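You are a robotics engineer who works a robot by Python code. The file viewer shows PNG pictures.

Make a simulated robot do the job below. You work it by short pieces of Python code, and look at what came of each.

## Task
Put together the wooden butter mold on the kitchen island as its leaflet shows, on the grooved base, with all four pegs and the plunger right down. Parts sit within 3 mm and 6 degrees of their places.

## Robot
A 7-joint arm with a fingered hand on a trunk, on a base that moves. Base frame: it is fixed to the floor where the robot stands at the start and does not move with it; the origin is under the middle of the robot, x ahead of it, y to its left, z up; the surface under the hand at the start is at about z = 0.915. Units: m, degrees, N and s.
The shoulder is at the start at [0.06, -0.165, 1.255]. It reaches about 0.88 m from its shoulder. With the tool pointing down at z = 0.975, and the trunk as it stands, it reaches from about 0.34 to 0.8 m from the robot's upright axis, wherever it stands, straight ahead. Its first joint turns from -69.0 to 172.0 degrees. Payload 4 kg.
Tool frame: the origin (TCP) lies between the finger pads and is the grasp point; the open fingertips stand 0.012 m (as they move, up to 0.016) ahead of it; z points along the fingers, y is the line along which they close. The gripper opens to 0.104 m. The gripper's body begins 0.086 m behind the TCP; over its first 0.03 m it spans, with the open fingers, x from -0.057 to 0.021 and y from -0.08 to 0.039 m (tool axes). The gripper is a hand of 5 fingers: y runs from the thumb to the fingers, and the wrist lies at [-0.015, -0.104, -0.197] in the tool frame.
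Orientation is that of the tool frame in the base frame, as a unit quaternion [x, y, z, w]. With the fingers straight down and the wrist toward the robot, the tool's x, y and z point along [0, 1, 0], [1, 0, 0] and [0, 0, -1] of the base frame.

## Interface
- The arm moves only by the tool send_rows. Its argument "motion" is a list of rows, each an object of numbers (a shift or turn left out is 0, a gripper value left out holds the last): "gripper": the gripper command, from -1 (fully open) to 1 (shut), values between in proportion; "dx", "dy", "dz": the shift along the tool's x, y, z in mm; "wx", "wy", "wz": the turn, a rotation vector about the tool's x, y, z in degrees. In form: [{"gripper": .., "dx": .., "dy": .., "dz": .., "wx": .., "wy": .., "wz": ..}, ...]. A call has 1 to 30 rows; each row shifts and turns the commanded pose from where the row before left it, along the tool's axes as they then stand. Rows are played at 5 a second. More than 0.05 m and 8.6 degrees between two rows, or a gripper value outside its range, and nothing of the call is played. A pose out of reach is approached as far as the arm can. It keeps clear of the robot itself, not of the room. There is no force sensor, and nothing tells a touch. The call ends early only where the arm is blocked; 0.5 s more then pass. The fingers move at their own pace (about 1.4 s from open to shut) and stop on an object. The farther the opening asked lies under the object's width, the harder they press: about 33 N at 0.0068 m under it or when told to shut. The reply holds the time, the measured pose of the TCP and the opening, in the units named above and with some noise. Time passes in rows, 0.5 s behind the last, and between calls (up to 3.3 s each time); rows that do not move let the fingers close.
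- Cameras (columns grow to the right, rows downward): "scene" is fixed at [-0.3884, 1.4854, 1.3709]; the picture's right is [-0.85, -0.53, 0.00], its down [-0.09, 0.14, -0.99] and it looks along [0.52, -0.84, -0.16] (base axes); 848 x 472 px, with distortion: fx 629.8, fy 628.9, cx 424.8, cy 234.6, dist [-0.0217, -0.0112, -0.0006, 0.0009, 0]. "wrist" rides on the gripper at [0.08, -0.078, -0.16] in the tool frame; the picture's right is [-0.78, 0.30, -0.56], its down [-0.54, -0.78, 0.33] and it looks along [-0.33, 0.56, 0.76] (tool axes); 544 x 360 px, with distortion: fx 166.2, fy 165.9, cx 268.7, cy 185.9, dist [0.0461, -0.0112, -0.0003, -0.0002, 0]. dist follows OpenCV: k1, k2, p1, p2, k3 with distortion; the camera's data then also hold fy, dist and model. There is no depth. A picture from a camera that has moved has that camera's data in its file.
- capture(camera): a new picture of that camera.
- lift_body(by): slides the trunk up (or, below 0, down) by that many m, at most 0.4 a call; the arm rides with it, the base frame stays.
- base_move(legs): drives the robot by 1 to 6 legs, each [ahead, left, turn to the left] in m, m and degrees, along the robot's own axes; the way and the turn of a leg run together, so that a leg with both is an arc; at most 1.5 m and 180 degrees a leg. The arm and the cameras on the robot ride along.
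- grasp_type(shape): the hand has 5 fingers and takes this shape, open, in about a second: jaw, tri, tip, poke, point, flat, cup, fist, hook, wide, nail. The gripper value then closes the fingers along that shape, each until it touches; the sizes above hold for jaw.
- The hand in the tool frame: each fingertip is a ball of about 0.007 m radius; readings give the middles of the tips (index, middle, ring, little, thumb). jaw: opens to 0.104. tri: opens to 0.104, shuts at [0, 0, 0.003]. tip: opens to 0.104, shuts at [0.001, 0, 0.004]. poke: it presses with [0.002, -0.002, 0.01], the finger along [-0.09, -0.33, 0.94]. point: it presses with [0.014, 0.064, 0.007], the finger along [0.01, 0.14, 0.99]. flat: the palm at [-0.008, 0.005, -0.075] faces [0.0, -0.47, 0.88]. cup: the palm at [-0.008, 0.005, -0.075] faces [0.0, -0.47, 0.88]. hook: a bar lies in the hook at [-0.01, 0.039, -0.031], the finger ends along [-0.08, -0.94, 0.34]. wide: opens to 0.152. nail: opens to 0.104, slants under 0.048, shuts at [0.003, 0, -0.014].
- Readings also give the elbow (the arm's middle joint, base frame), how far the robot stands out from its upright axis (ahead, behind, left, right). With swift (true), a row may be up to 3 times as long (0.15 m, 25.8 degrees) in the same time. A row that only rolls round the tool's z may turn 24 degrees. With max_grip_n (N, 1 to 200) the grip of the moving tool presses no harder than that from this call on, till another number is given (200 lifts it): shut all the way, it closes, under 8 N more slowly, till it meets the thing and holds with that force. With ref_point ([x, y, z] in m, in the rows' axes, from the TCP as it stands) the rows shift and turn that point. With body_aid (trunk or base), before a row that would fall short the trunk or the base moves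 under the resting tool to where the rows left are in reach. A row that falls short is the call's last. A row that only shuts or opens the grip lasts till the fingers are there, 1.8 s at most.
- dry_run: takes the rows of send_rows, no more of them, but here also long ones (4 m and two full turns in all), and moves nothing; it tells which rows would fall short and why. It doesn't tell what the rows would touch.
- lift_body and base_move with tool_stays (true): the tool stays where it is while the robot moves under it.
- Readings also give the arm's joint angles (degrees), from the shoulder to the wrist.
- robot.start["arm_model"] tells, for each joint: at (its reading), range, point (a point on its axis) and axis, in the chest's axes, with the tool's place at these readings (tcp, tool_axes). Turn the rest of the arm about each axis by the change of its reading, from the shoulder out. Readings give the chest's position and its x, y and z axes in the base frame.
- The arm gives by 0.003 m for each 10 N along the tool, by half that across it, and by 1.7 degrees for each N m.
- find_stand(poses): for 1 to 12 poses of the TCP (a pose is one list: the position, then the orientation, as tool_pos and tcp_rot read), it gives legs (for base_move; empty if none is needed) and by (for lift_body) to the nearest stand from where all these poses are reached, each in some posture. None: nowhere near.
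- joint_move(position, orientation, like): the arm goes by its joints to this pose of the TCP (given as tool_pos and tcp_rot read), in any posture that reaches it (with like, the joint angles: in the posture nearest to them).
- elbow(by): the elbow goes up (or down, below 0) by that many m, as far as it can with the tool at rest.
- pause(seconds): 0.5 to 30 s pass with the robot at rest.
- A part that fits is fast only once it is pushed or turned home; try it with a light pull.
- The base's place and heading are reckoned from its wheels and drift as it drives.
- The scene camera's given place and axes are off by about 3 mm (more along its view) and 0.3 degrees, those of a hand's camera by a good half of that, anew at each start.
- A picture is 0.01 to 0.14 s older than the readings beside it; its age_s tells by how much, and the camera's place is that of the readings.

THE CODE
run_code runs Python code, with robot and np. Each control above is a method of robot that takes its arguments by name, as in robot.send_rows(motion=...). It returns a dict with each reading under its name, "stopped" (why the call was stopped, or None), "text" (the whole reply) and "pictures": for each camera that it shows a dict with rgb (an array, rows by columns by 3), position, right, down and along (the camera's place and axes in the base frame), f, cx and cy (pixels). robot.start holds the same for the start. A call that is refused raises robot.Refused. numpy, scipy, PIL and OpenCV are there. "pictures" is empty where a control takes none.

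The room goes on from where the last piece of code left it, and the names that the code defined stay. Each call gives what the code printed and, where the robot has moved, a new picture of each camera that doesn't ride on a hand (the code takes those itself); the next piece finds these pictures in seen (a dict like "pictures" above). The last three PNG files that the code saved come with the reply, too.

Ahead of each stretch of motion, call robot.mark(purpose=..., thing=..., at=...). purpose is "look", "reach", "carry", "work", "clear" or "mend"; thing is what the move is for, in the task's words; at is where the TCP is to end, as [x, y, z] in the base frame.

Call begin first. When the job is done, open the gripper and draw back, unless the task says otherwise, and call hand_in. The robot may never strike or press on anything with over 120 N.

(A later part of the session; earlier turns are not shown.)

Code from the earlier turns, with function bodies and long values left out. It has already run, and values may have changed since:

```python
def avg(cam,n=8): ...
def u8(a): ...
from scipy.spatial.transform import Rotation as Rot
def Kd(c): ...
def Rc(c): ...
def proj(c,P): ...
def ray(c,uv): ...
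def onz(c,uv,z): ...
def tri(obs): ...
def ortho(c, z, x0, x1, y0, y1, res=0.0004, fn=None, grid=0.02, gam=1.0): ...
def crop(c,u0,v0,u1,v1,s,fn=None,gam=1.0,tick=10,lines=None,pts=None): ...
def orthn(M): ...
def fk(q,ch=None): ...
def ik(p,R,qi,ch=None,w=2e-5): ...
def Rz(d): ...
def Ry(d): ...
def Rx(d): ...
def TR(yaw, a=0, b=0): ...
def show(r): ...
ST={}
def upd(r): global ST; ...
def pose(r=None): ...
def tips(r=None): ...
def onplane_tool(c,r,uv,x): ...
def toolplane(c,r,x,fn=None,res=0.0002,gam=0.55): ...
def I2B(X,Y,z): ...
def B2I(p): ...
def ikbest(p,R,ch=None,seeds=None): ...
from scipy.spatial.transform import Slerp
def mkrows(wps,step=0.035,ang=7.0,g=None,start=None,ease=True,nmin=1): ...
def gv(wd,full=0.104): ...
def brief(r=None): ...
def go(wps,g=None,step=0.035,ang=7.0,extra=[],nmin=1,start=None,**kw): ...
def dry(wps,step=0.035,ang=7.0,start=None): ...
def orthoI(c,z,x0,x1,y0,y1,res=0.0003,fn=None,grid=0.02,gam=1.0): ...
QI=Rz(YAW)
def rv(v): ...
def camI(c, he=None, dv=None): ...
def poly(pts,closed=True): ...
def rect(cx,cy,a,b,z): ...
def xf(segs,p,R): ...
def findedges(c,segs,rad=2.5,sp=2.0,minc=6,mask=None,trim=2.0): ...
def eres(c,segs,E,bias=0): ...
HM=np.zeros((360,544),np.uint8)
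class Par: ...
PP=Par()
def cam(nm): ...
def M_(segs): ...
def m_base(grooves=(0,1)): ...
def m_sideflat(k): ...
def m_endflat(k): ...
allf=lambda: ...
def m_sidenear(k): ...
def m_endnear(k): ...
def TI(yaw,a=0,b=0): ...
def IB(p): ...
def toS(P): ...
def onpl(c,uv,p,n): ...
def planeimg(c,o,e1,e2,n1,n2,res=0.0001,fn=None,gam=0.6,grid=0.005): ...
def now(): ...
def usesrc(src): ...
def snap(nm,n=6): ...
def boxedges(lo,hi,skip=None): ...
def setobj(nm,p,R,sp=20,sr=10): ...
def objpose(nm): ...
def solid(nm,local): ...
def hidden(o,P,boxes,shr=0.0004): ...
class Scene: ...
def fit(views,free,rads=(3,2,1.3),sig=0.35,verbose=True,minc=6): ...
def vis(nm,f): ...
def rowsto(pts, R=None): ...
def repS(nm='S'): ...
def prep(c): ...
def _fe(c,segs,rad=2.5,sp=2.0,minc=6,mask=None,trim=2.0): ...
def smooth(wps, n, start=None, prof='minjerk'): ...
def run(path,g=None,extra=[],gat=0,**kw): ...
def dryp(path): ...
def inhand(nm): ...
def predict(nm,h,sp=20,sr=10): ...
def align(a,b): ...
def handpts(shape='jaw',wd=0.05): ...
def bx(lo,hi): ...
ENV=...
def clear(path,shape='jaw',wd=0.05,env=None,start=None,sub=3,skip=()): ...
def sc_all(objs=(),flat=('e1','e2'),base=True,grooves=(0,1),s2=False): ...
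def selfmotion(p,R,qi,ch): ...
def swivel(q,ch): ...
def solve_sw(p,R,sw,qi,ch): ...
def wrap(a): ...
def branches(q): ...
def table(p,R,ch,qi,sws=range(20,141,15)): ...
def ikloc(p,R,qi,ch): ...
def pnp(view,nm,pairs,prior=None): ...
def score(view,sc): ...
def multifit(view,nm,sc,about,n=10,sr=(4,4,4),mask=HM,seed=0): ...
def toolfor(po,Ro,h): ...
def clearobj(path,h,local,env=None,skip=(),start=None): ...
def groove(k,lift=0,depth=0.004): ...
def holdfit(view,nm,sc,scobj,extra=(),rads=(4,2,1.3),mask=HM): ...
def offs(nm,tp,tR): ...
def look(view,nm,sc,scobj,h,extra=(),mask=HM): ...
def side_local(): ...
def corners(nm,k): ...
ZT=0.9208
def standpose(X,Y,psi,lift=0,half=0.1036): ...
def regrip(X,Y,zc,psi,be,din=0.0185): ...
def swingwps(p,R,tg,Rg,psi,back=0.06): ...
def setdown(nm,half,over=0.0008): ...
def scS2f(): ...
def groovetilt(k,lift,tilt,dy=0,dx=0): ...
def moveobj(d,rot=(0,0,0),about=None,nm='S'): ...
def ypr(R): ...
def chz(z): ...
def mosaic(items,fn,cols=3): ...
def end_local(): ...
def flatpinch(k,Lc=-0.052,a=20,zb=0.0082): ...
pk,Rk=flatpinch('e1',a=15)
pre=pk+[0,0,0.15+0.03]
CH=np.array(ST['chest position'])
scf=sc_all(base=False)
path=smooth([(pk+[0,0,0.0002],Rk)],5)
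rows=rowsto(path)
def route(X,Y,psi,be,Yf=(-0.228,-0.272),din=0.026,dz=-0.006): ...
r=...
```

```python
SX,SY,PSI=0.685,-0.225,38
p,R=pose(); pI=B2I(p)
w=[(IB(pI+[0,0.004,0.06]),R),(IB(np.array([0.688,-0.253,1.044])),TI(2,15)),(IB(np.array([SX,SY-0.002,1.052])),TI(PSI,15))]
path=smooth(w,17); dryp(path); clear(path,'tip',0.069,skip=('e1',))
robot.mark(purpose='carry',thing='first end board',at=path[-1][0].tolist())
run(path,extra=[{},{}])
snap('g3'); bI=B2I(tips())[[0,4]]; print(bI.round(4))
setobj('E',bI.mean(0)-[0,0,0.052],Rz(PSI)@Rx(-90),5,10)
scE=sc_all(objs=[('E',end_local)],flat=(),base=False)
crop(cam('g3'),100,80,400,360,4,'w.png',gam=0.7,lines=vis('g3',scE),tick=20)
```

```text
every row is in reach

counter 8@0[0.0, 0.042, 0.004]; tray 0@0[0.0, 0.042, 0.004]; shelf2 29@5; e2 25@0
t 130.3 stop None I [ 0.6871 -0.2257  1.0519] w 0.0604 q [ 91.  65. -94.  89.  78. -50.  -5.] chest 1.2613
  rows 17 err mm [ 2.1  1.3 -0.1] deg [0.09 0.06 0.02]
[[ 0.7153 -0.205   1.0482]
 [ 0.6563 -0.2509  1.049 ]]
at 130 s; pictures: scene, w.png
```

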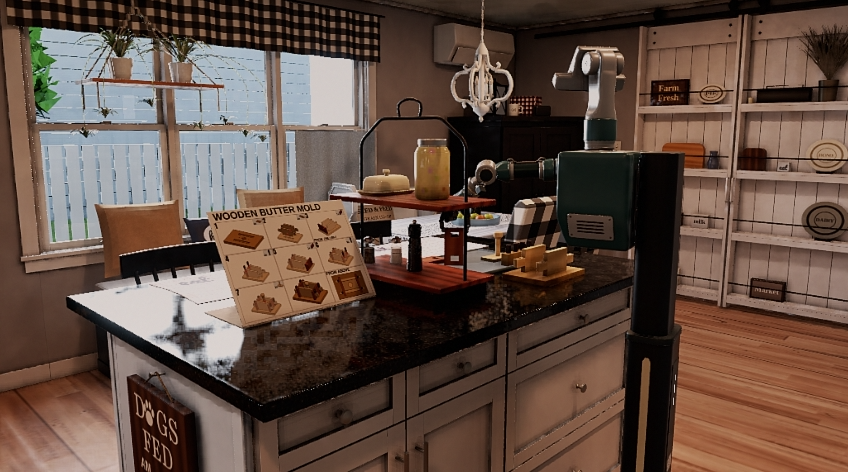

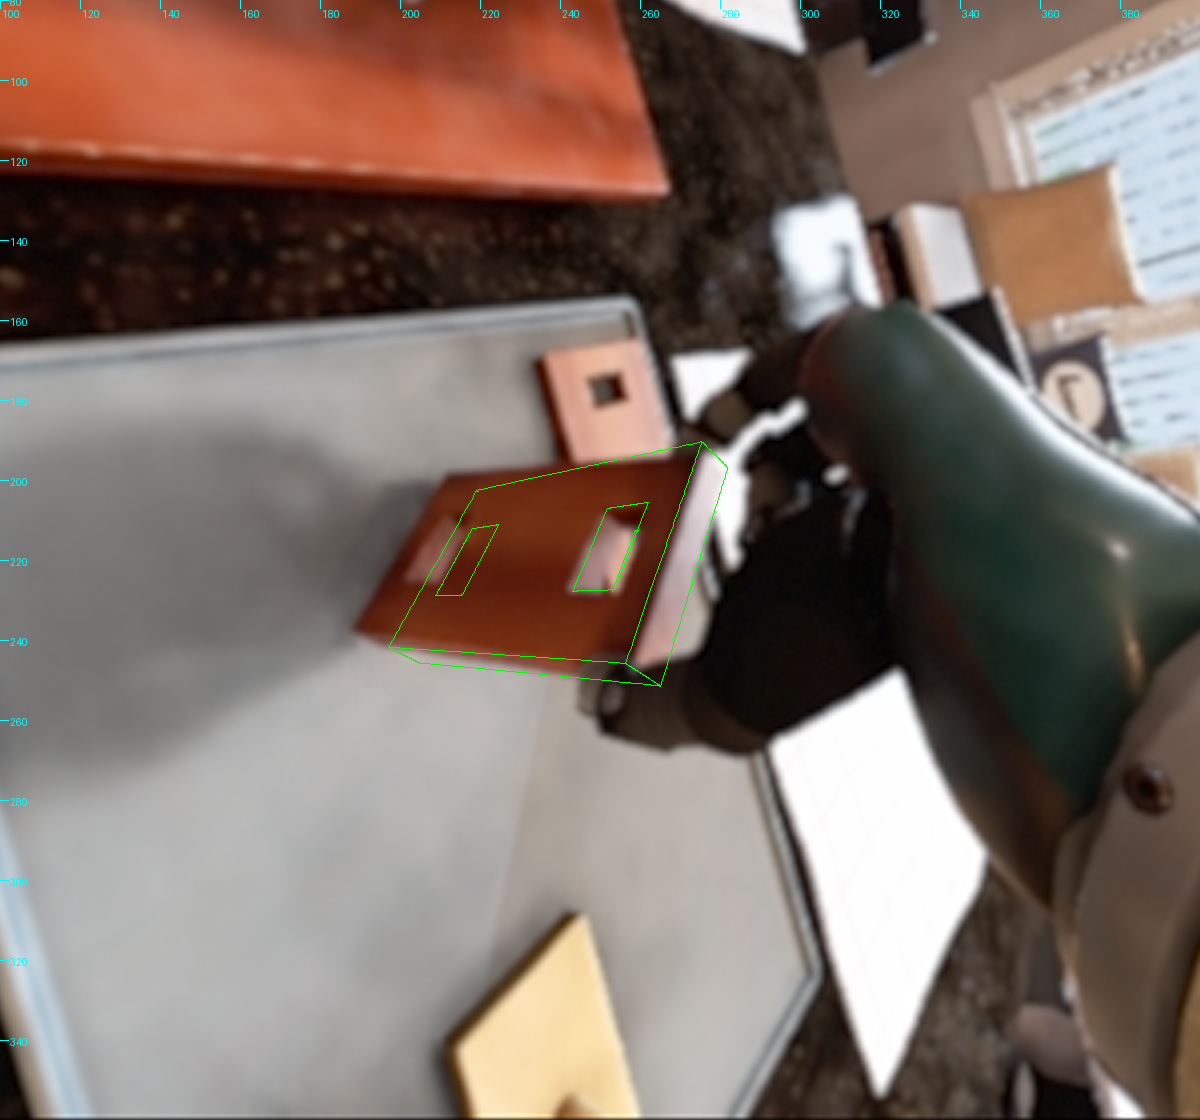

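```python
PP.add('dv_g3',[0]*6,[.5,.5,.5,.1,.1,.1])
hw,hl,ht=34.6,63.1,7
pnp('g3','E',[((hw,hl,ht),(211.5,198.5)),((-hw,hl,ht),(188,237.5)),((hw,-hl,ht),(275.5,193.5)),((-hw,-hl,ht),(257.5,247))])
fit({'g3':(scE,HM)},['E'],rads=(3,2,1.3)); repS('E')
crop(cam('g3'),170,160,310,280,9,'w.png',gam=0.55,lines=vis('g3',scE),tick=20,pts=list(B2I(tips())[[0,4]]))
crop(cam('g3'),170,160,310,280,9,'c.png',gam=0.55,tick=20)
s=avg('scene',6); crop(s,420,180,500,280,10,'s.png',gam=0.6)
```

```text
pnp [-1.9  3.3 -5.5  7.   6.2 -0.4] 0.17
g3 136 med|e| 0.12
E [681.68, -223.3, 995.12, 0.32, 0.35, -0.07] +- [0.52, 0.22, 0.83, 0.19, 0.27, 0.42]
pos [ 0.6817 -0.2233  0.9951] 
U [ 0.7919  0.6105 -0.0117] L [-0.1127  0.1272 -0.9854] N [-0.6001  0.7817  0.1696]
tips in board [[37.1, -53.7, 3.1], [-1.6, -112.3, 20.7], [-4.2, -125.2, 8.9], [-4.5, -134.9, -0.3], [-37.6, -53.8, 2.8]]
at 130 s; pictures: w.png, c.png, s.png
```

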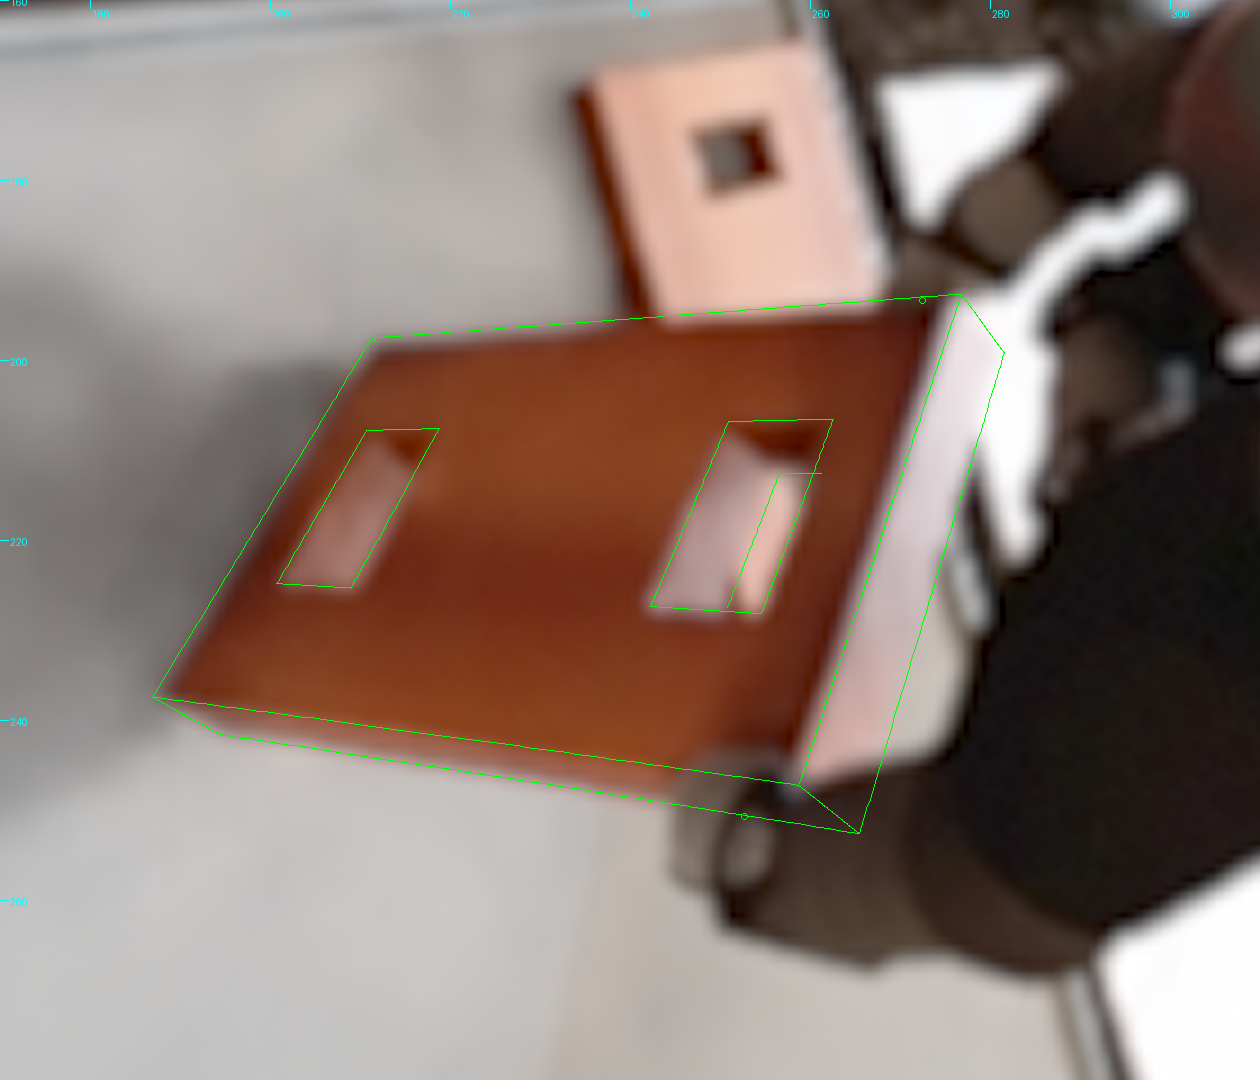

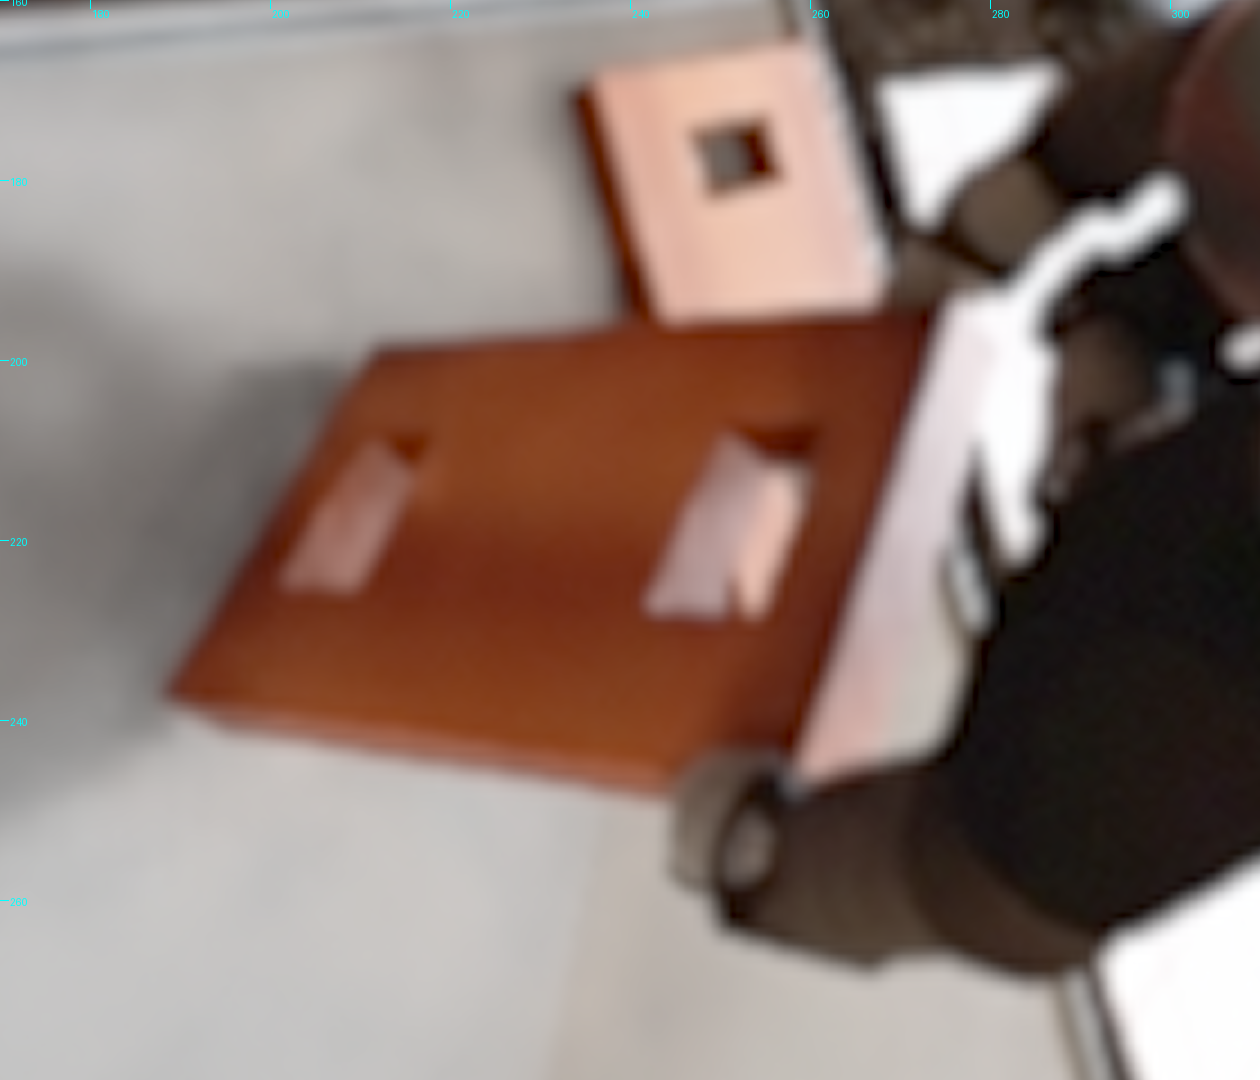

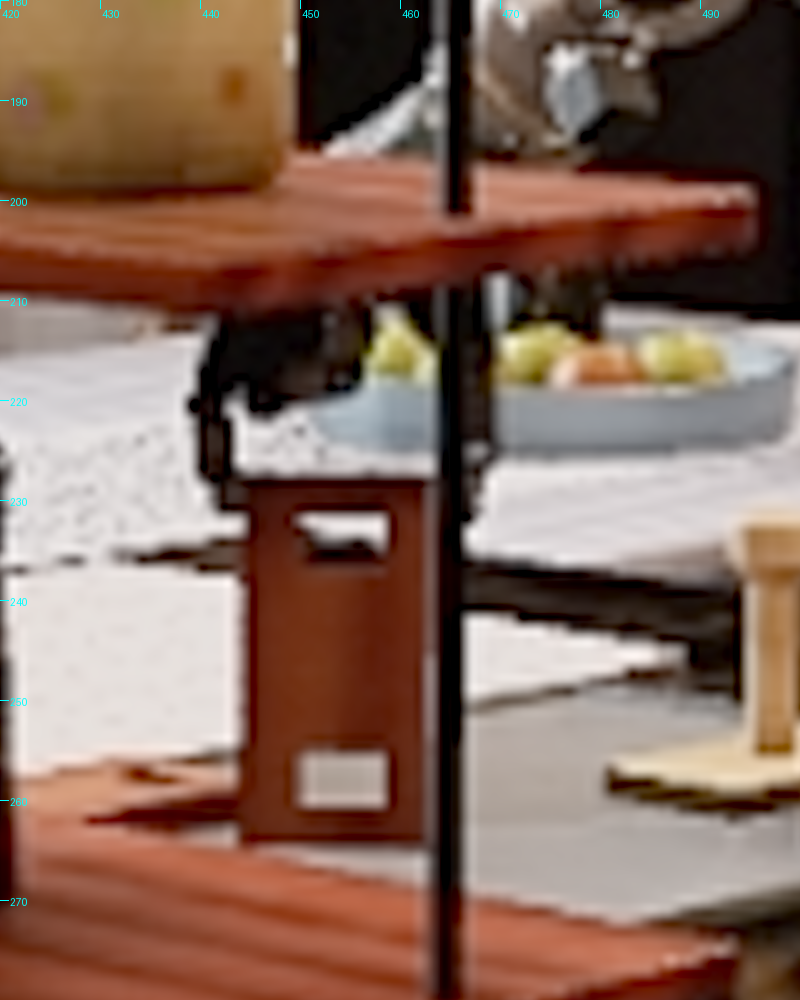

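```python
snap('g4'); PP.add('dv_g4',[0]*6,[.5,.5,.5,.1,.1,.1]); r=robot.capture(camera='wrist'); print({k:v for k,v in r.items() if k not in('pictures','text')})
pnp('g4','E',[((hw,hl,ht),(211.3,198.8)),((-hw,hl,ht),(187.8,237.3)),((hw,-hl,ht),(275.0,194.0)),((-hw,-hl,ht),(257.3,247.5)),((14.4,-30.6,ht),(250.3,207.6)),((-14.4,-30.6,ht),(241,228.2)),((-14.4,-49,ht),(254.3,229)),((14.4,-49,ht),(261.5,207.3)),((-14.4,49,ht),(200.5,225.2)),((-14.4,30.6,ht),(209.7,226))])
repS('E')
fit({'g4':(scE,HM)},['E'],rads=(1.5,1.3)); repS('E')
crop(cam('g4'),170,160,310,280,9,'w.png',gam=0.55,lines=vis('g4',scE),tick=20,pts=list(B2I(tips())[[0,4]]))
sI=camI(s); crop(sI,420,200,540,290,10,'s.png',gam=0.6,lines=vis('g4',scE)+solid('SA',side_local)[0],pts=list(B2I(tips())[[0,4]]))
```

```text
{'stopped': None, 'taken': ''}
pnp [ 2.1 -1.6 -4.5  0.  -0.2  0.2] 0.78
pos [ 0.6838 -0.2249  0.9906] 
U [ 0.7901  0.6129 -0.0093] L [-0.1102  0.1272 -0.9857] N [-0.603   0.7798  0.1681]
tips in board [[36.5, -57.7, 6.2], [-2.1, -116.4, 23.8], [-4.6, -129.2, 12.0], [-5.0, -138.9, 2.8], [-38.2, -57.8, 6.1]]
g4 138 med|e| 0.11
E [681.76, -223.33, 995.0, -0.02, 0.19, -0.13] +- [0.52, 0.22, 0.83, 0.18, 0.26, 0.41]
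pos [ 0.6818 -0.2233  0.995 ] 
U [ 0.7915  0.6111 -0.0121] L [-0.1132  0.1272 -0.9854] N [-0.6006  0.7813  0.1698]
tips in board [[37.1, -53.9, 3.2], [-1.7, -112.4, 20.8], [-4.3, -125.3, 9.0], [-4.6, -135.0, -0.2], [-37.6, -53.8, 2.9]]
at 130 s; pictures: w.png, s.png
```

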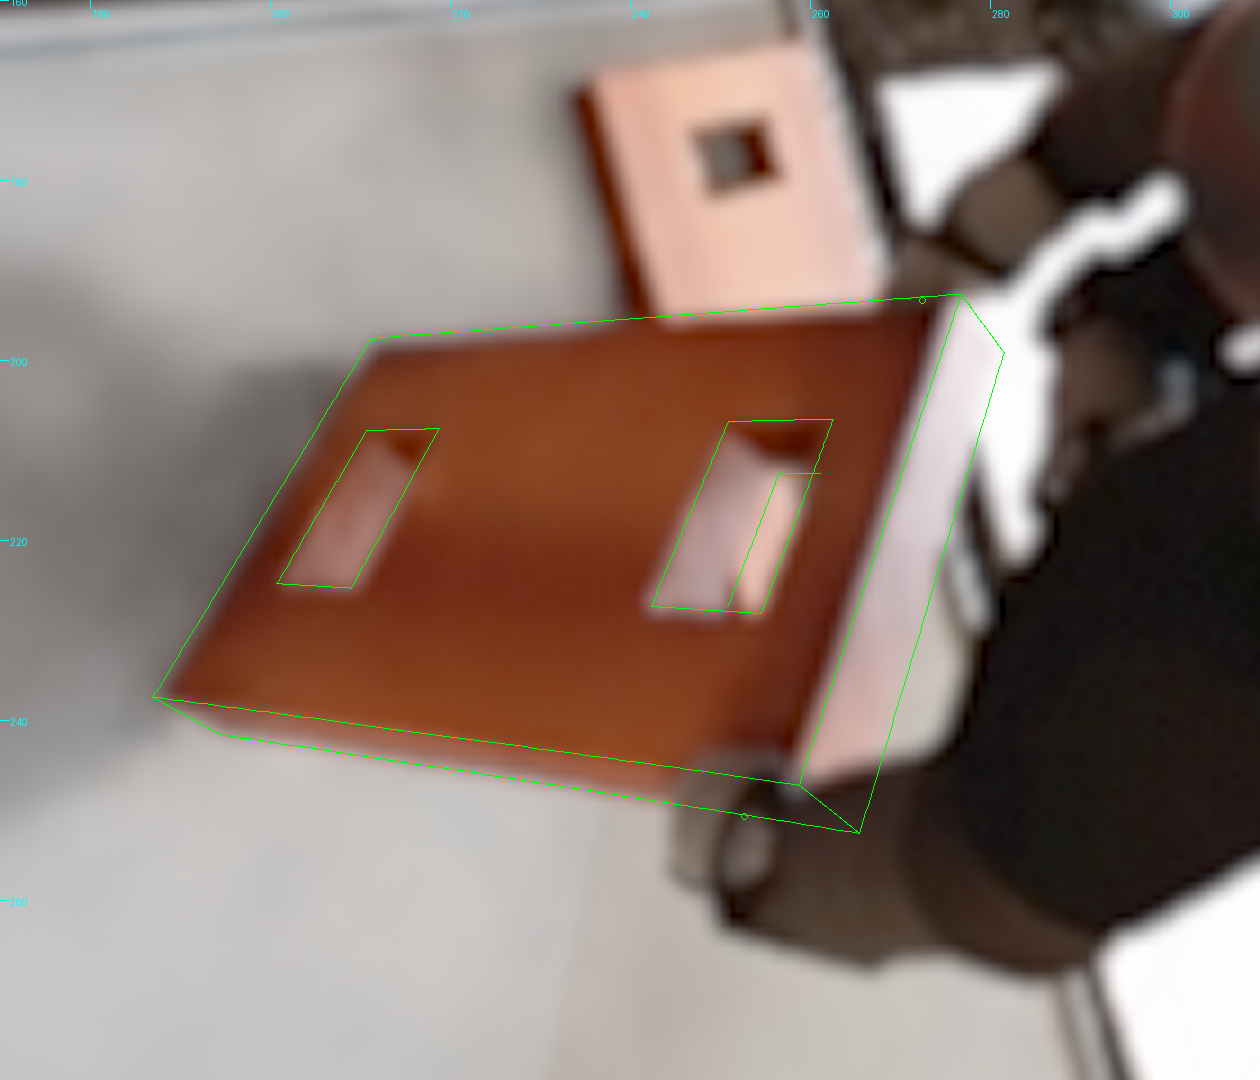

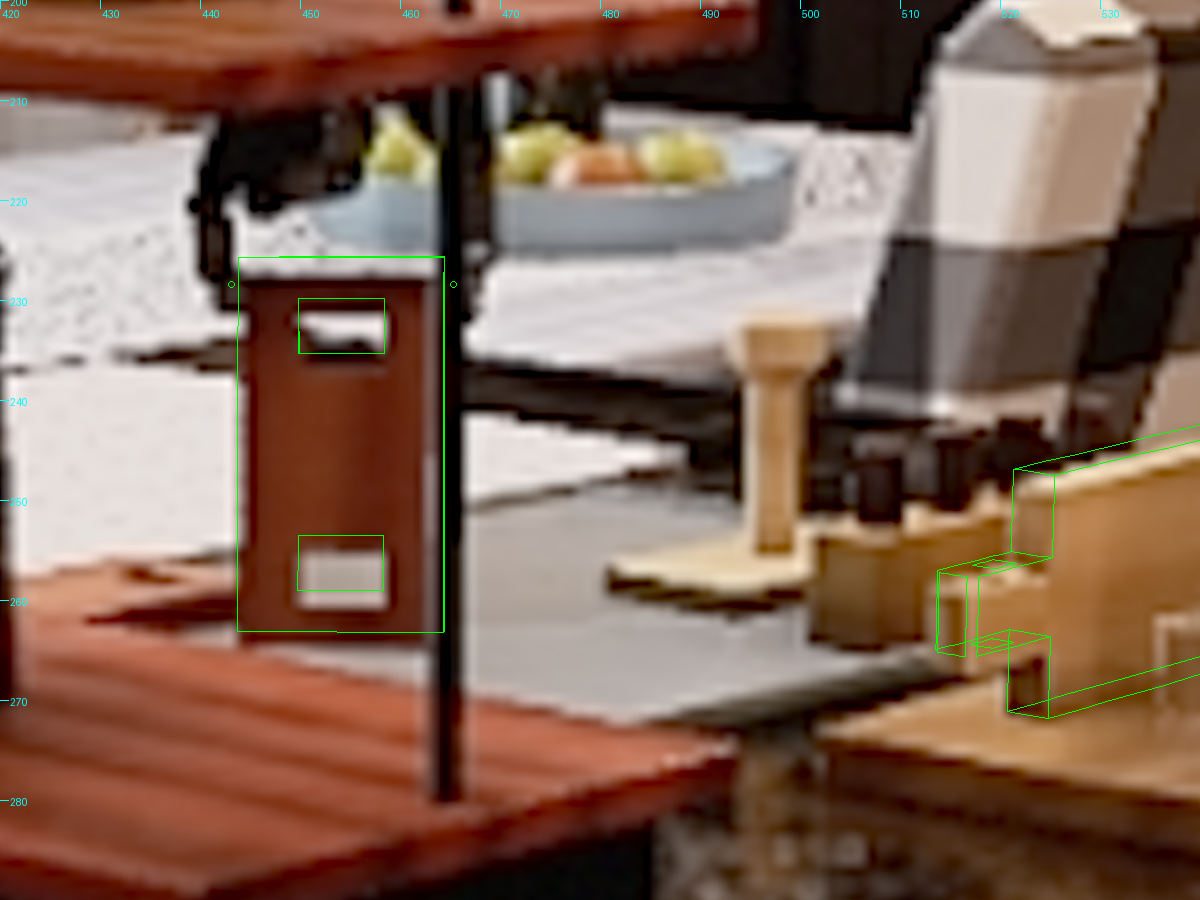

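```python
path,H=setdown('E',0.0631,over=-0.003)
p,R=pose(); pe,Re=path[-1]
path=smooth([(pe,Re)],5); run(path)
look('g5','E',scE,scE,H); repS('E'); po,Ro=objpose('E'); print('foot z above tray mm',[((po+Ro@[u*0.0346,0.0631,n*0.007])[2]-ZT).round(4)*1000 for u in (1,-1) for n in (1,-1)])
crop(cam('g5'),150,140,310,300,7,'w.png',gam=0.8,lines=vis('g5',scE),tick=20,pts=list(B2I(tips())[[0,4]]))
```

```text
dz -0.008028860159644324
t 131.8 stop None I [ 0.6852 -0.2273  1.043 ] w 0.0604 q [ 90.  66. -96.  95.  62. -48.   5.] chest 1.2613
  rows 5 err mm [-1.9 -1.6 -0.9] deg [-0.07 -0.15 -0.05]
g5 131 med|e| 0.15
E [683.92, -229.88, 986.42, 2.88, 2.26, -0.22] +- [1.13, 1.02, 1.18, 0.23, 0.34, 0.48]
dv_g5 [0.13, -0.17, -0.02, -0.01, -0.0, 0.0] +- [0.97, 0.97, 0.97, 0.15, 0.15, 0.15]
pos [ 0.6839 -0.2299  0.9864] 
U [0.7951 0.6064 0.0006] L [-0.0367  0.0491 -0.9981] N [-0.6053  0.7936  0.0613]
tips in board [[37.6, -53.4, 3.3], [-1.3, -110.7, 24.5], [-3.8, -124.3, 13.5], [-4.1, -134.6, 5.0], [-37.1, -53.4, 2.8]]
foot z above tray mm [np.float64(3.1), np.float64(2.2), np.float64(3.0), np.float64(2.2)]
at 132 s; pictures: scene, w.png
```

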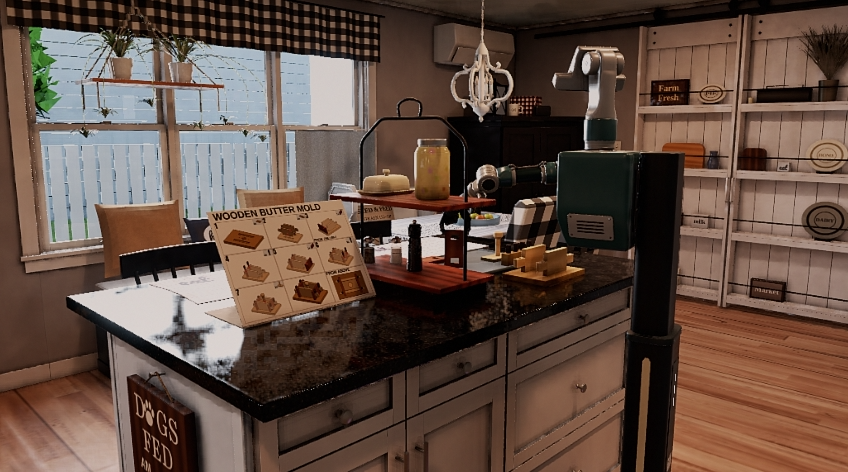

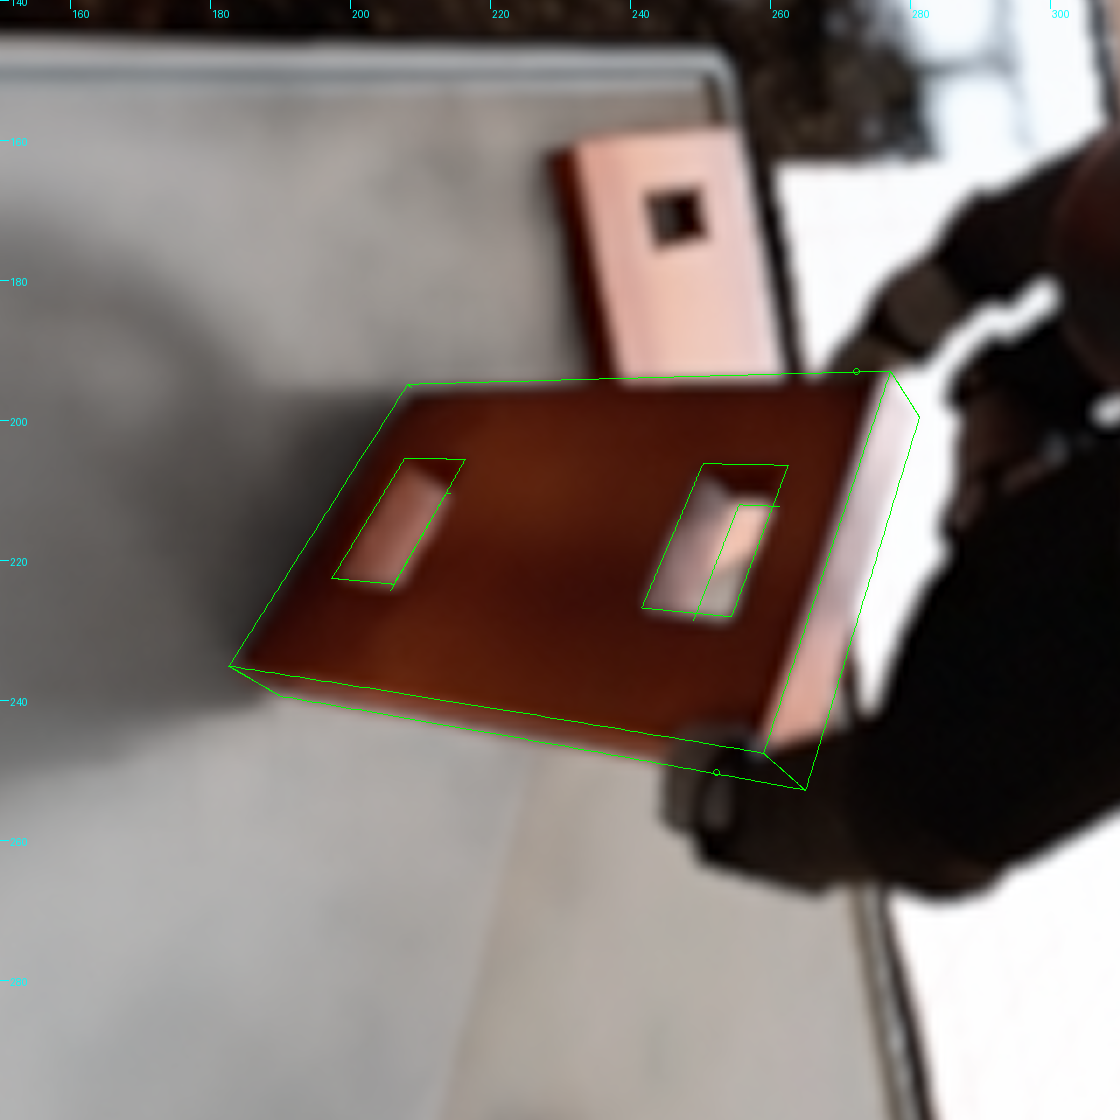

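```python
def standup(nm='E',over=0.0009):
    po,Ro=objpose(nm); p,R=pose(); b=B2I(tips())[[0,4]].mean(0); bl=Ro.T@(b-po)
    feet=[np.array([0,0.0631,n*0.007]) for n in (1,-1)]; f=min(feet,key=lambda f:(Ro@f)[2]); fw=po+Ro@f
    Rv=align(Ro[:,1],np.array([0,0,-1.]))@Ro
    dz=ZT-over-fw[2]; b2=np.r_[fw[:2],ZT-over]+Rv@(bl-f); d=b2-b; print('down',dz,'total',d)
    d1=np.array([0,0,dz])
    return [(p+IB(d1*0.6),R),(p+IB(d1),R),(p+IB(d1+(d-d1)*0.15),R),(p+IB(d1+(d-d1)*0.55),R),(p+IB(d1+(d-d1)*0.88),R),(p+IB(d),R)],(np.r_[fw[:2],ZT]-Rv@f,Rv)
path,tgt=standup(); run(path)
setobj('E',*tgt,4,6); look('g6','E',scE,scE,None); repS('E'); po,Ro=objpose('E'); print('foot z above tray mm',[((po+Ro@[u*0.0346,0.0631,n*0.007])[2]-ZT).round(4)*1000 for u in (1,-1) for n in (1,-1)])
crop(cam('g6'),150,140,310,300,7,'w.png',gam=1.0,lines=vis('g6',scE),tick=20,pts=list(B2I(tips())[[0,4]]))
```

```text
down -0.0031066289597272423 total [-0.00428659  0.00573418 -0.00350314]
t 133.3 stop None I [ 0.6809 -0.2197  1.0423] w 0.0599 q [ 90.  66. -95.  96.  60. -49.   7.] chest 1.2613
  rows 6 err mm [-0.   1.8  2.8] deg [-0.08  0.18  0.12]
g6 132 med|e| 0.16
E [682.85, -225.9, 986.63, -0.9, -0.32, 0.24] +- [1.15, 1.03, 1.2, 0.22, 0.35, 0.48]
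dv_g6 [-0.09, -0.04, -0.17, 0.0, 0.0, -0.0] +- [0.97, 0.97, 0.97, 0.15, 0.15, 0.15]
pos [ 0.6829 -0.2259  0.9866] 
U [ 0.7925  0.6098 -0.0052] L [ 0.0056 -0.0157 -0.9999] N [-0.6098  0.7924 -0.0159]
tips in board [[36.2, -52.5, 3.3], [-2.1, -111.4, 20.7], [-4.7, -124.1, 8.7], [-5.0, -133.7, -0.6], [-38.0, -52.5, 2.3]]
foot z above tray mm [np.float64(2.4), np.float64(2.7), np.float64(2.8), np.float64(3.0)]
at 133 s; pictures: scene, w.png
```

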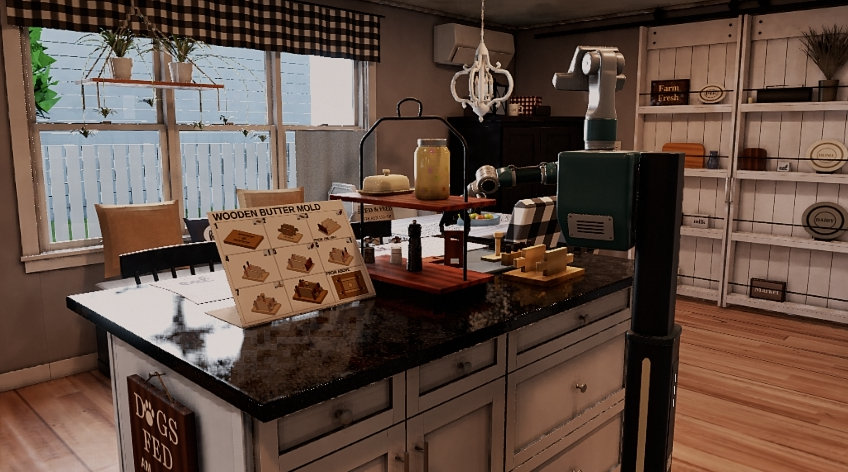

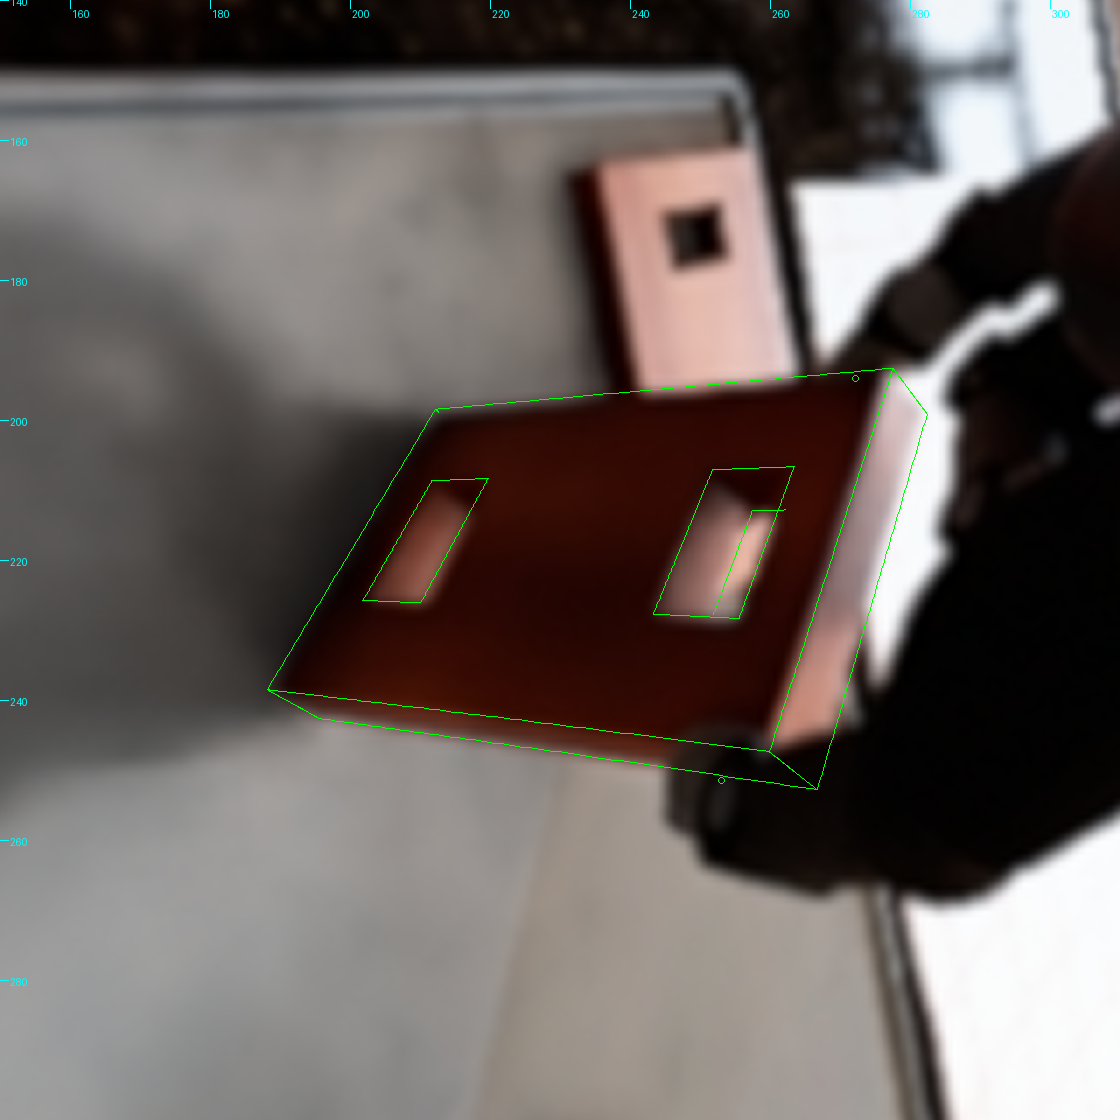

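```python
po,Ro=objpose('E'); EX,EY=po[0]+0.001,po[1]-0.001; EPS=np.degrees(np.arctan2(Ro[1,0],Ro[0,0])); print(EX,EY,EPS)
def endgoal(side,out=0.0,up=0.0):
    # side +1 left, -1 right; U down; N toward -Y' (thumb side)
    pa,Ra=objpose('SA'); pb,Rb=objpose('SB'); ea=pa-side*Ra[:,1]*0.0666; eb=pb-side*Rb[:,1]*0.0666
    c=(ea+eb)/2; c[2]=PP['base'][2]/1000+0.0347+up; c[1]+=side*out
    return c,Rz(-0.2)@np.array([[0,1,0],[0,0,-1],[-1,0,0.]])
print(endgoal(1),np.linalg.det(endgoal(1)[1]))
def grip_end(X,Y,psi,be,din,offL):
    Rb=Rz(psi)@Rx(-90); c=np.array([X,Y,ZT+0.0635]); R=TI(psi-90,-(90-be))
    p=IB(c+Rb@[din-0.0346,offL,0])-R@[0,0,0.003]
    return p,R,(R.T@(IB(c)-p),R.T@QI@Rb)
for be,din,offL in [(32,0.026,0.0),(32,0.026,0.008),(32,0.022,0.006),(30,0.022,0.006),(32,0.018,0.004)]:
    tg,Rg,Hh=grip_end(EX,EY,EPS,be,din,offL); print(be,din,offL)
    clear([(tg,Rg)],'tri',0.04,start=(tg-Rg[:,2]*0.06,Rg),skip=('e1',))
    for side in (1,-1):
        f0=toolfor(*endgoal(side,0.046),Hh); f1=toolfor(*endgoal(side),Hh)
        for sh in ('tri','jaw'): print('  ',side,sh,end=' '); clear([f1],sh,0.014,start=f0,skip=('e1','counter','base'))
print(ypr(f1[1]))
```

```text
0.6838548381900522 -0.2269008125311166 37.5749335134274
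(array([ 0.40162513, -0.2720961 ,  0.96762744]), array([[ 0.        ,  0.99999391, -0.00349065],
       [ 0.        , -0.00349065, -0.99999391],
       [-1.        ,  0.        ,  0.        ]])) 1.0000000000000002
32 0.026 0.0
counter 36@0; tray 28@0; rack 38@0; pegs 31@0; SA 26@0
   1 tri SA 16@0; SB -5@0[0.0, -0.02, -0.045]
   1 jaw SA 9@0[-0.028, 0.014, 0.0]; SB -5@0[0.0, -0.02, -0.045]
   -1 tri SA 2@0[-0.043, 0.059, -0.015]; SB -7@0[0.008, 0.032, -0.04]
   -1 jaw SA 2@0[-0.043, 0.014, -0.015]; SB -7@0[0.008, 0.032, -0.04]
32 0.026 0.008
counter 28@0; tray 20@0; rack 32@0; pegs 29@0; SA 19@0
   1 tri SA 8@0[-0.011, 0.014, 0.004]; SB 1@0[0.0, -0.02, -0.045]
   1 jaw SA 6@0[-0.028, 0.014, 0.0]; SB 1@0[0.0, -0.02, -0.045]
   -1 tri SA -4@0[-0.028, 0.059, 0.0]; SB 1@0[0.008, 0.031, -0.05]
   -1 jaw SA -4@0[-0.028, 0.014, 0.0]; SB 1@0[0.008, 0.031, -0.05]
32 0.022 0.006
counter 30@0; tray 22@0; rack 31@0; pegs 26@0; SA 19@0
   1 tri SA 10@0[-0.011, 0.014, 0.004]; SB 2@0[0.0, -0.02, -0.045]
   1 jaw SA 10@0[-0.028, 0.014, 0.0]; SB 2@0[0.0, -0.02, -0.045]
   -1 tri SA -2@0[-0.028, 0.059, 0.0]; SB 1@0[0.008, 0.032, -0.04]
   -1 jaw SA -2@0[-0.028, 0.014, 0.0]; SB 1@0[0.008, 0.032, -0.04]
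30 0.022 0.006
counter 29@0; tray 21@0; rack 28@0; pegs 25@0; SA 12@0; SB 55@0
   1 tri SA 10@0[-0.011, 0.014, 0.004]; SB 4@0[0.0, -0.02, -0.045]
   1 jaw SA 9@0[-0.028, 0.014, 0.0]; SB 4@0[0.0, -0.02, -0.045]
   -1 tri SA -3@0[-0.028, 0.059, 0.0]; SB 2@0[0.008, 0.032, -0.04]
   -1 jaw SA -3@0[-0.028, 0.014, 0.0]; SB 2@0[0.008, 0.032, -0.04]
32 0.018 0.004
counter 32@0; tray 24@0; rack 30@0; pegs 25@0; SA 20@0
   1 tri SA 14@0; SB 4@0[0.0, -0.02, -0.045]
   1 jaw SA 14@0; SB 4@0[0.0, -0.02, -0.045]
   -1 tri SA -0@0[-0.028, 0.059, 0.0]; SB 2@0[0.008, 0.032, -0.04]
   -1 jaw SA -0@0[-0.028, 0.014, 0.0]; SB 2@0[0.008, 0.032, -0.04]
[89.8 32.  -0. ]
at 133 s; pictures: none, as the robot has not moved
```

```python
ENV.pop('e1',None)
ENV['E']=[(np.array([EX,EY,ZT+0.0635]),np.array([0.035,0.064,0.007]),Rz(EPS)@Rx(-90))]
ENV['pegs']=[bx((0.561,-0.51,0.92),(0.58,-0.378,0.994))]
tg,Rg,Hh=grip_end(EX,EY,EPS,32,0.021,0.008)
def swing2(p,R,tg,Rg,psi):
    Uh=Rz(psi)@[1,0,0]; sl=Slerp([0,1],Rot.from_matrix([R,Rg])); pre=tg-Rg[:,2]*0.06+[0,0,0.005]
    return [(p+[0,0,0.028],R),(p+IB(-Uh*0.045+[0,0,0.038]),sl(0.2).as_matrix()),(p+IB(-Uh*0.078+[0,0,0.012]),sl(0.6).as_matrix()),(pre,Rg)]
p,R=pose(); w=swing2(p,R,tg,Rg,EPS); print(np.degrees(Rot.from_matrix(R.T@Rg).magnitude()),[B2I(a[0]).round(3) for a in w])
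path=smooth(w,21); clear(path[2:],'tip',0.088,start=path[1]); clear(path[-1:],'tri',0.104,start=path[-1]); dryp(path+smooth([(tg,Rg)],6,start=path[-1]))
print(max(np.linalg.norm([r['wx'],r['wy'],r['wz']]) for r in rowsto(path)))
```

```text
115.99412888147386 [array([ 0.681, -0.22 ,  1.07 ]), array([ 0.645, -0.247,  1.08 ]), array([ 0.619, -0.267,  1.054]), array([ 0.631, -0.268,  1.015])]
tray 57@18; shelf2 56@0; rack 36@18; pegs 29@18; SA 40@18; E 17@0
tray 57@0; rack 32@0; pegs 26@0; SA 40@0; E 51@0
every row is in reach

6.721074021315343
at 133 s; pictures: scene
```

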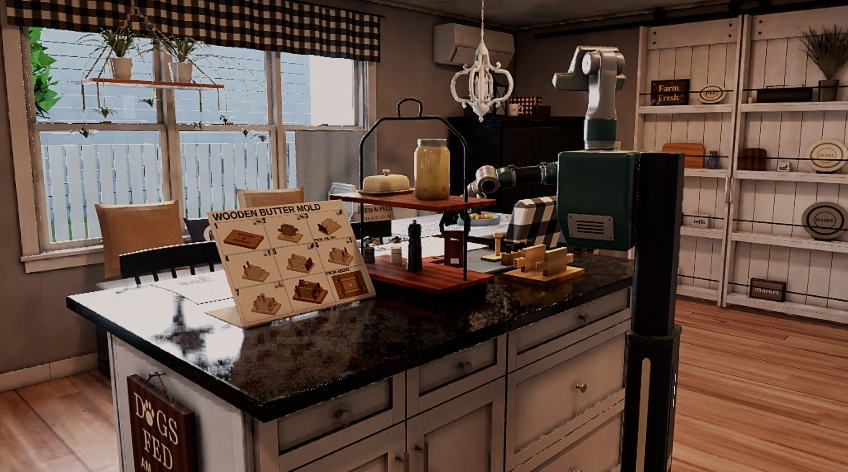

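```python
p,R=pose(); Nh=Rz(EPS)@[0,1,0]
rows=rowsto([(p+IB(np.array([0,0,0.0018])-Nh*0.001),R)])+[{},{'gripper':gv(0.09)},{}]
robot.mark(purpose='clear',thing='first end board',at=p.tolist())
upd(robot.send_rows(motion=rows)); brief()
look('g7','E',scE,scE,None); repS('E')
crop(cam('g7'),150,140,310,300,7,'w.png',gam=1.0,lines=vis('g7',scE),tick=20,pts=list(B2I(tips())[[0,4]]))
```

```text
t 135.6 stop None I [ 0.6803 -0.2211  1.0423] w 0.089 q [ 90.  66. -95.  96.  60. -49.   6.] chest 1.2613
g7 121 med|e| 0.17
E [682.69, -227.84, 986.73, 1.29, 1.04, -0.32] +- [1.15, 1.03, 1.2, 0.23, 0.37, 0.49]
dv_g7 [0.03, 0.12, -0.01, 0.0, -0.0, 0.0] +- [0.97, 0.97, 0.97, 0.15, 0.15, 0.15]
pos [ 0.6827 -0.2278  0.9867] 
U [ 0.7958  0.6055 -0.0058] L [-0.0126  0.0069 -0.9999] N [-0.6054  0.7958  0.0131]
tips in board [[54.7, -52.5, 6.1], [-4.0, -101.1, 18.8], [-5.0, -116.4, 8.7], [-7.2, -127.7, 0.6], [-51.1, -51.9, 5.9]]
at 136 s; pictures: scene, w.png
```

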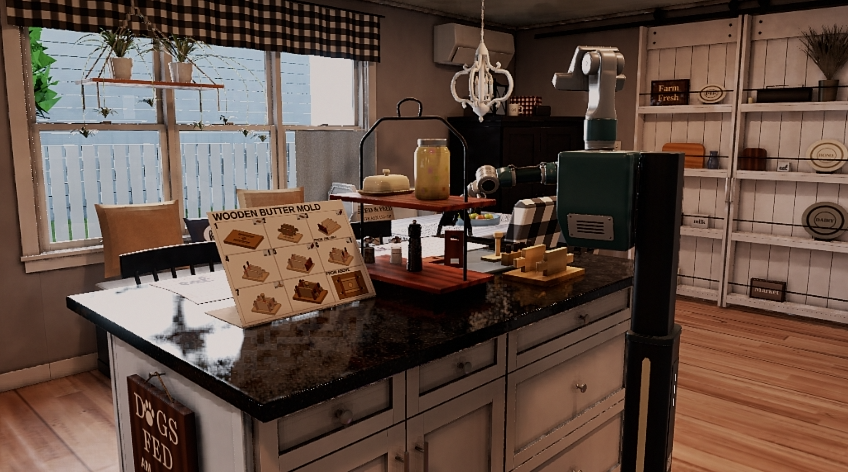

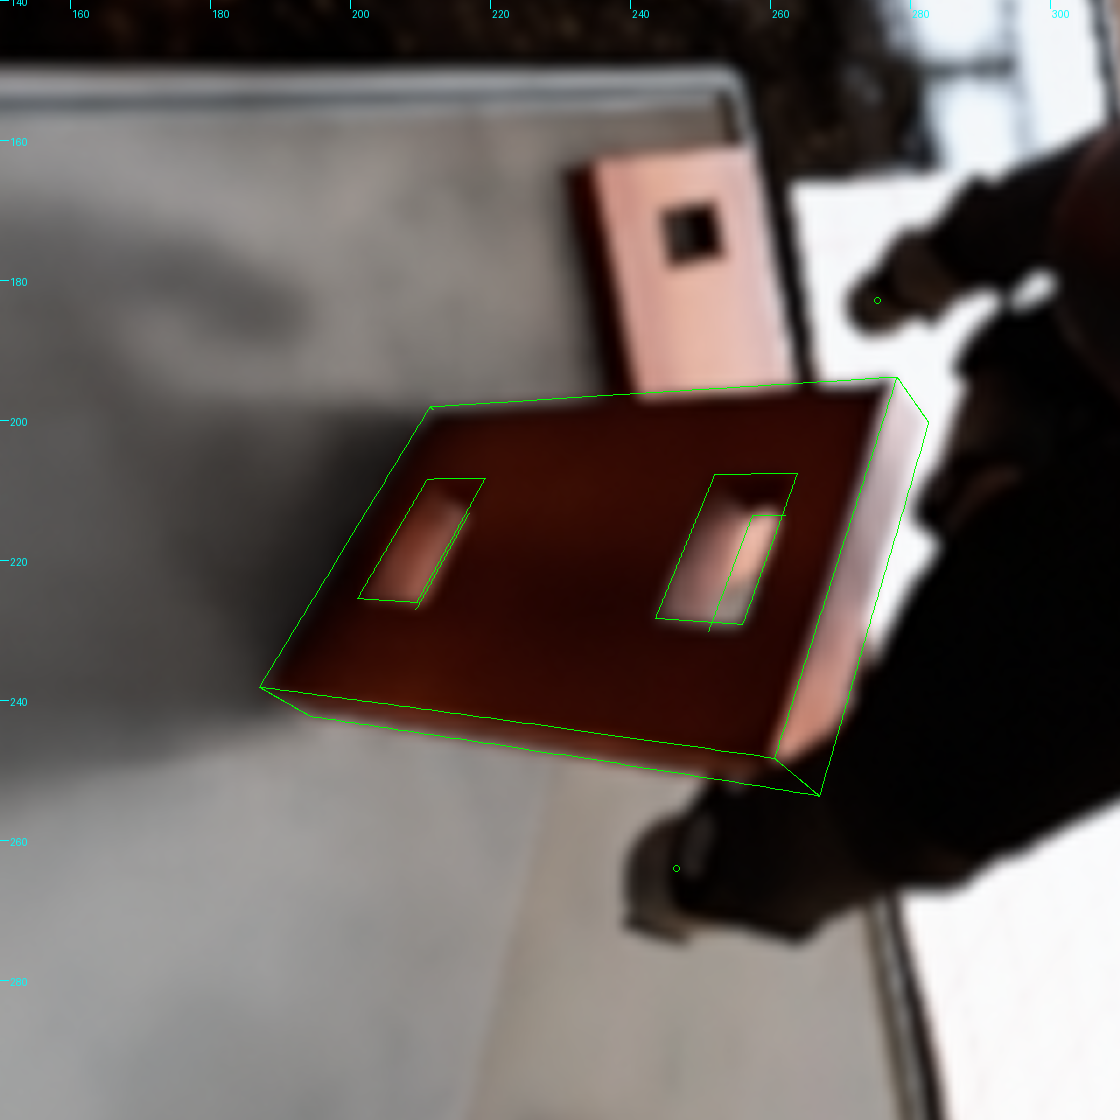

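```python
EX,EY,EPS=0.6845,-0.2285,37.5
tg,Rg,Hh=grip_end(EX,EY,EPS,32,0.021,0.008)
p,R=pose(); path=smooth(swing2(p,R,tg,Rg,EPS),21)
robot.mark(purpose='reach',thing='first end board',at=tg.tolist())
run(path)
upd(robot.grasp_type(shape='tri')); brief(); print(np.round(np.array(ST['fingertips'])*1000))
snap('g8'); PP.add('dv_g8',[0]*6,[1,1,1,.15,.15,.15])
setobj('E',np.array([EX,EY,ZT+0.0635]),Rz(EPS)@Rx(-90),4,3)
crop(cam('g8'),100,40,440,360,4,'w.png',gam=0.8,lines=vis('g8',scE),tick=20,pts=list(B2I(tips())))
```

```text
t 140.9 stop None I [ 0.6318 -0.2699  1.0141] w 0.089 q [ 66.  84. -92. 113.  -1. -42. 166.] chest 1.2602
  rows 21 err mm [ 0.5 -0.6 -0.6] deg [0.12 0.18 0.16]
t 141.8 stop None I [ 0.6319 -0.2699  1.0142] w 0.1017 q [ 66.  84. -92. 113.  -1. -42. 166.] chest 1.2602
[[  9.  59.   2.]
 [-10.  52.   5.]
 [-25.  -7. -55.]
 [-36.  -8. -62.]
 [  0. -60.   2.]]
at 142 s; pictures: scene, w.png
```

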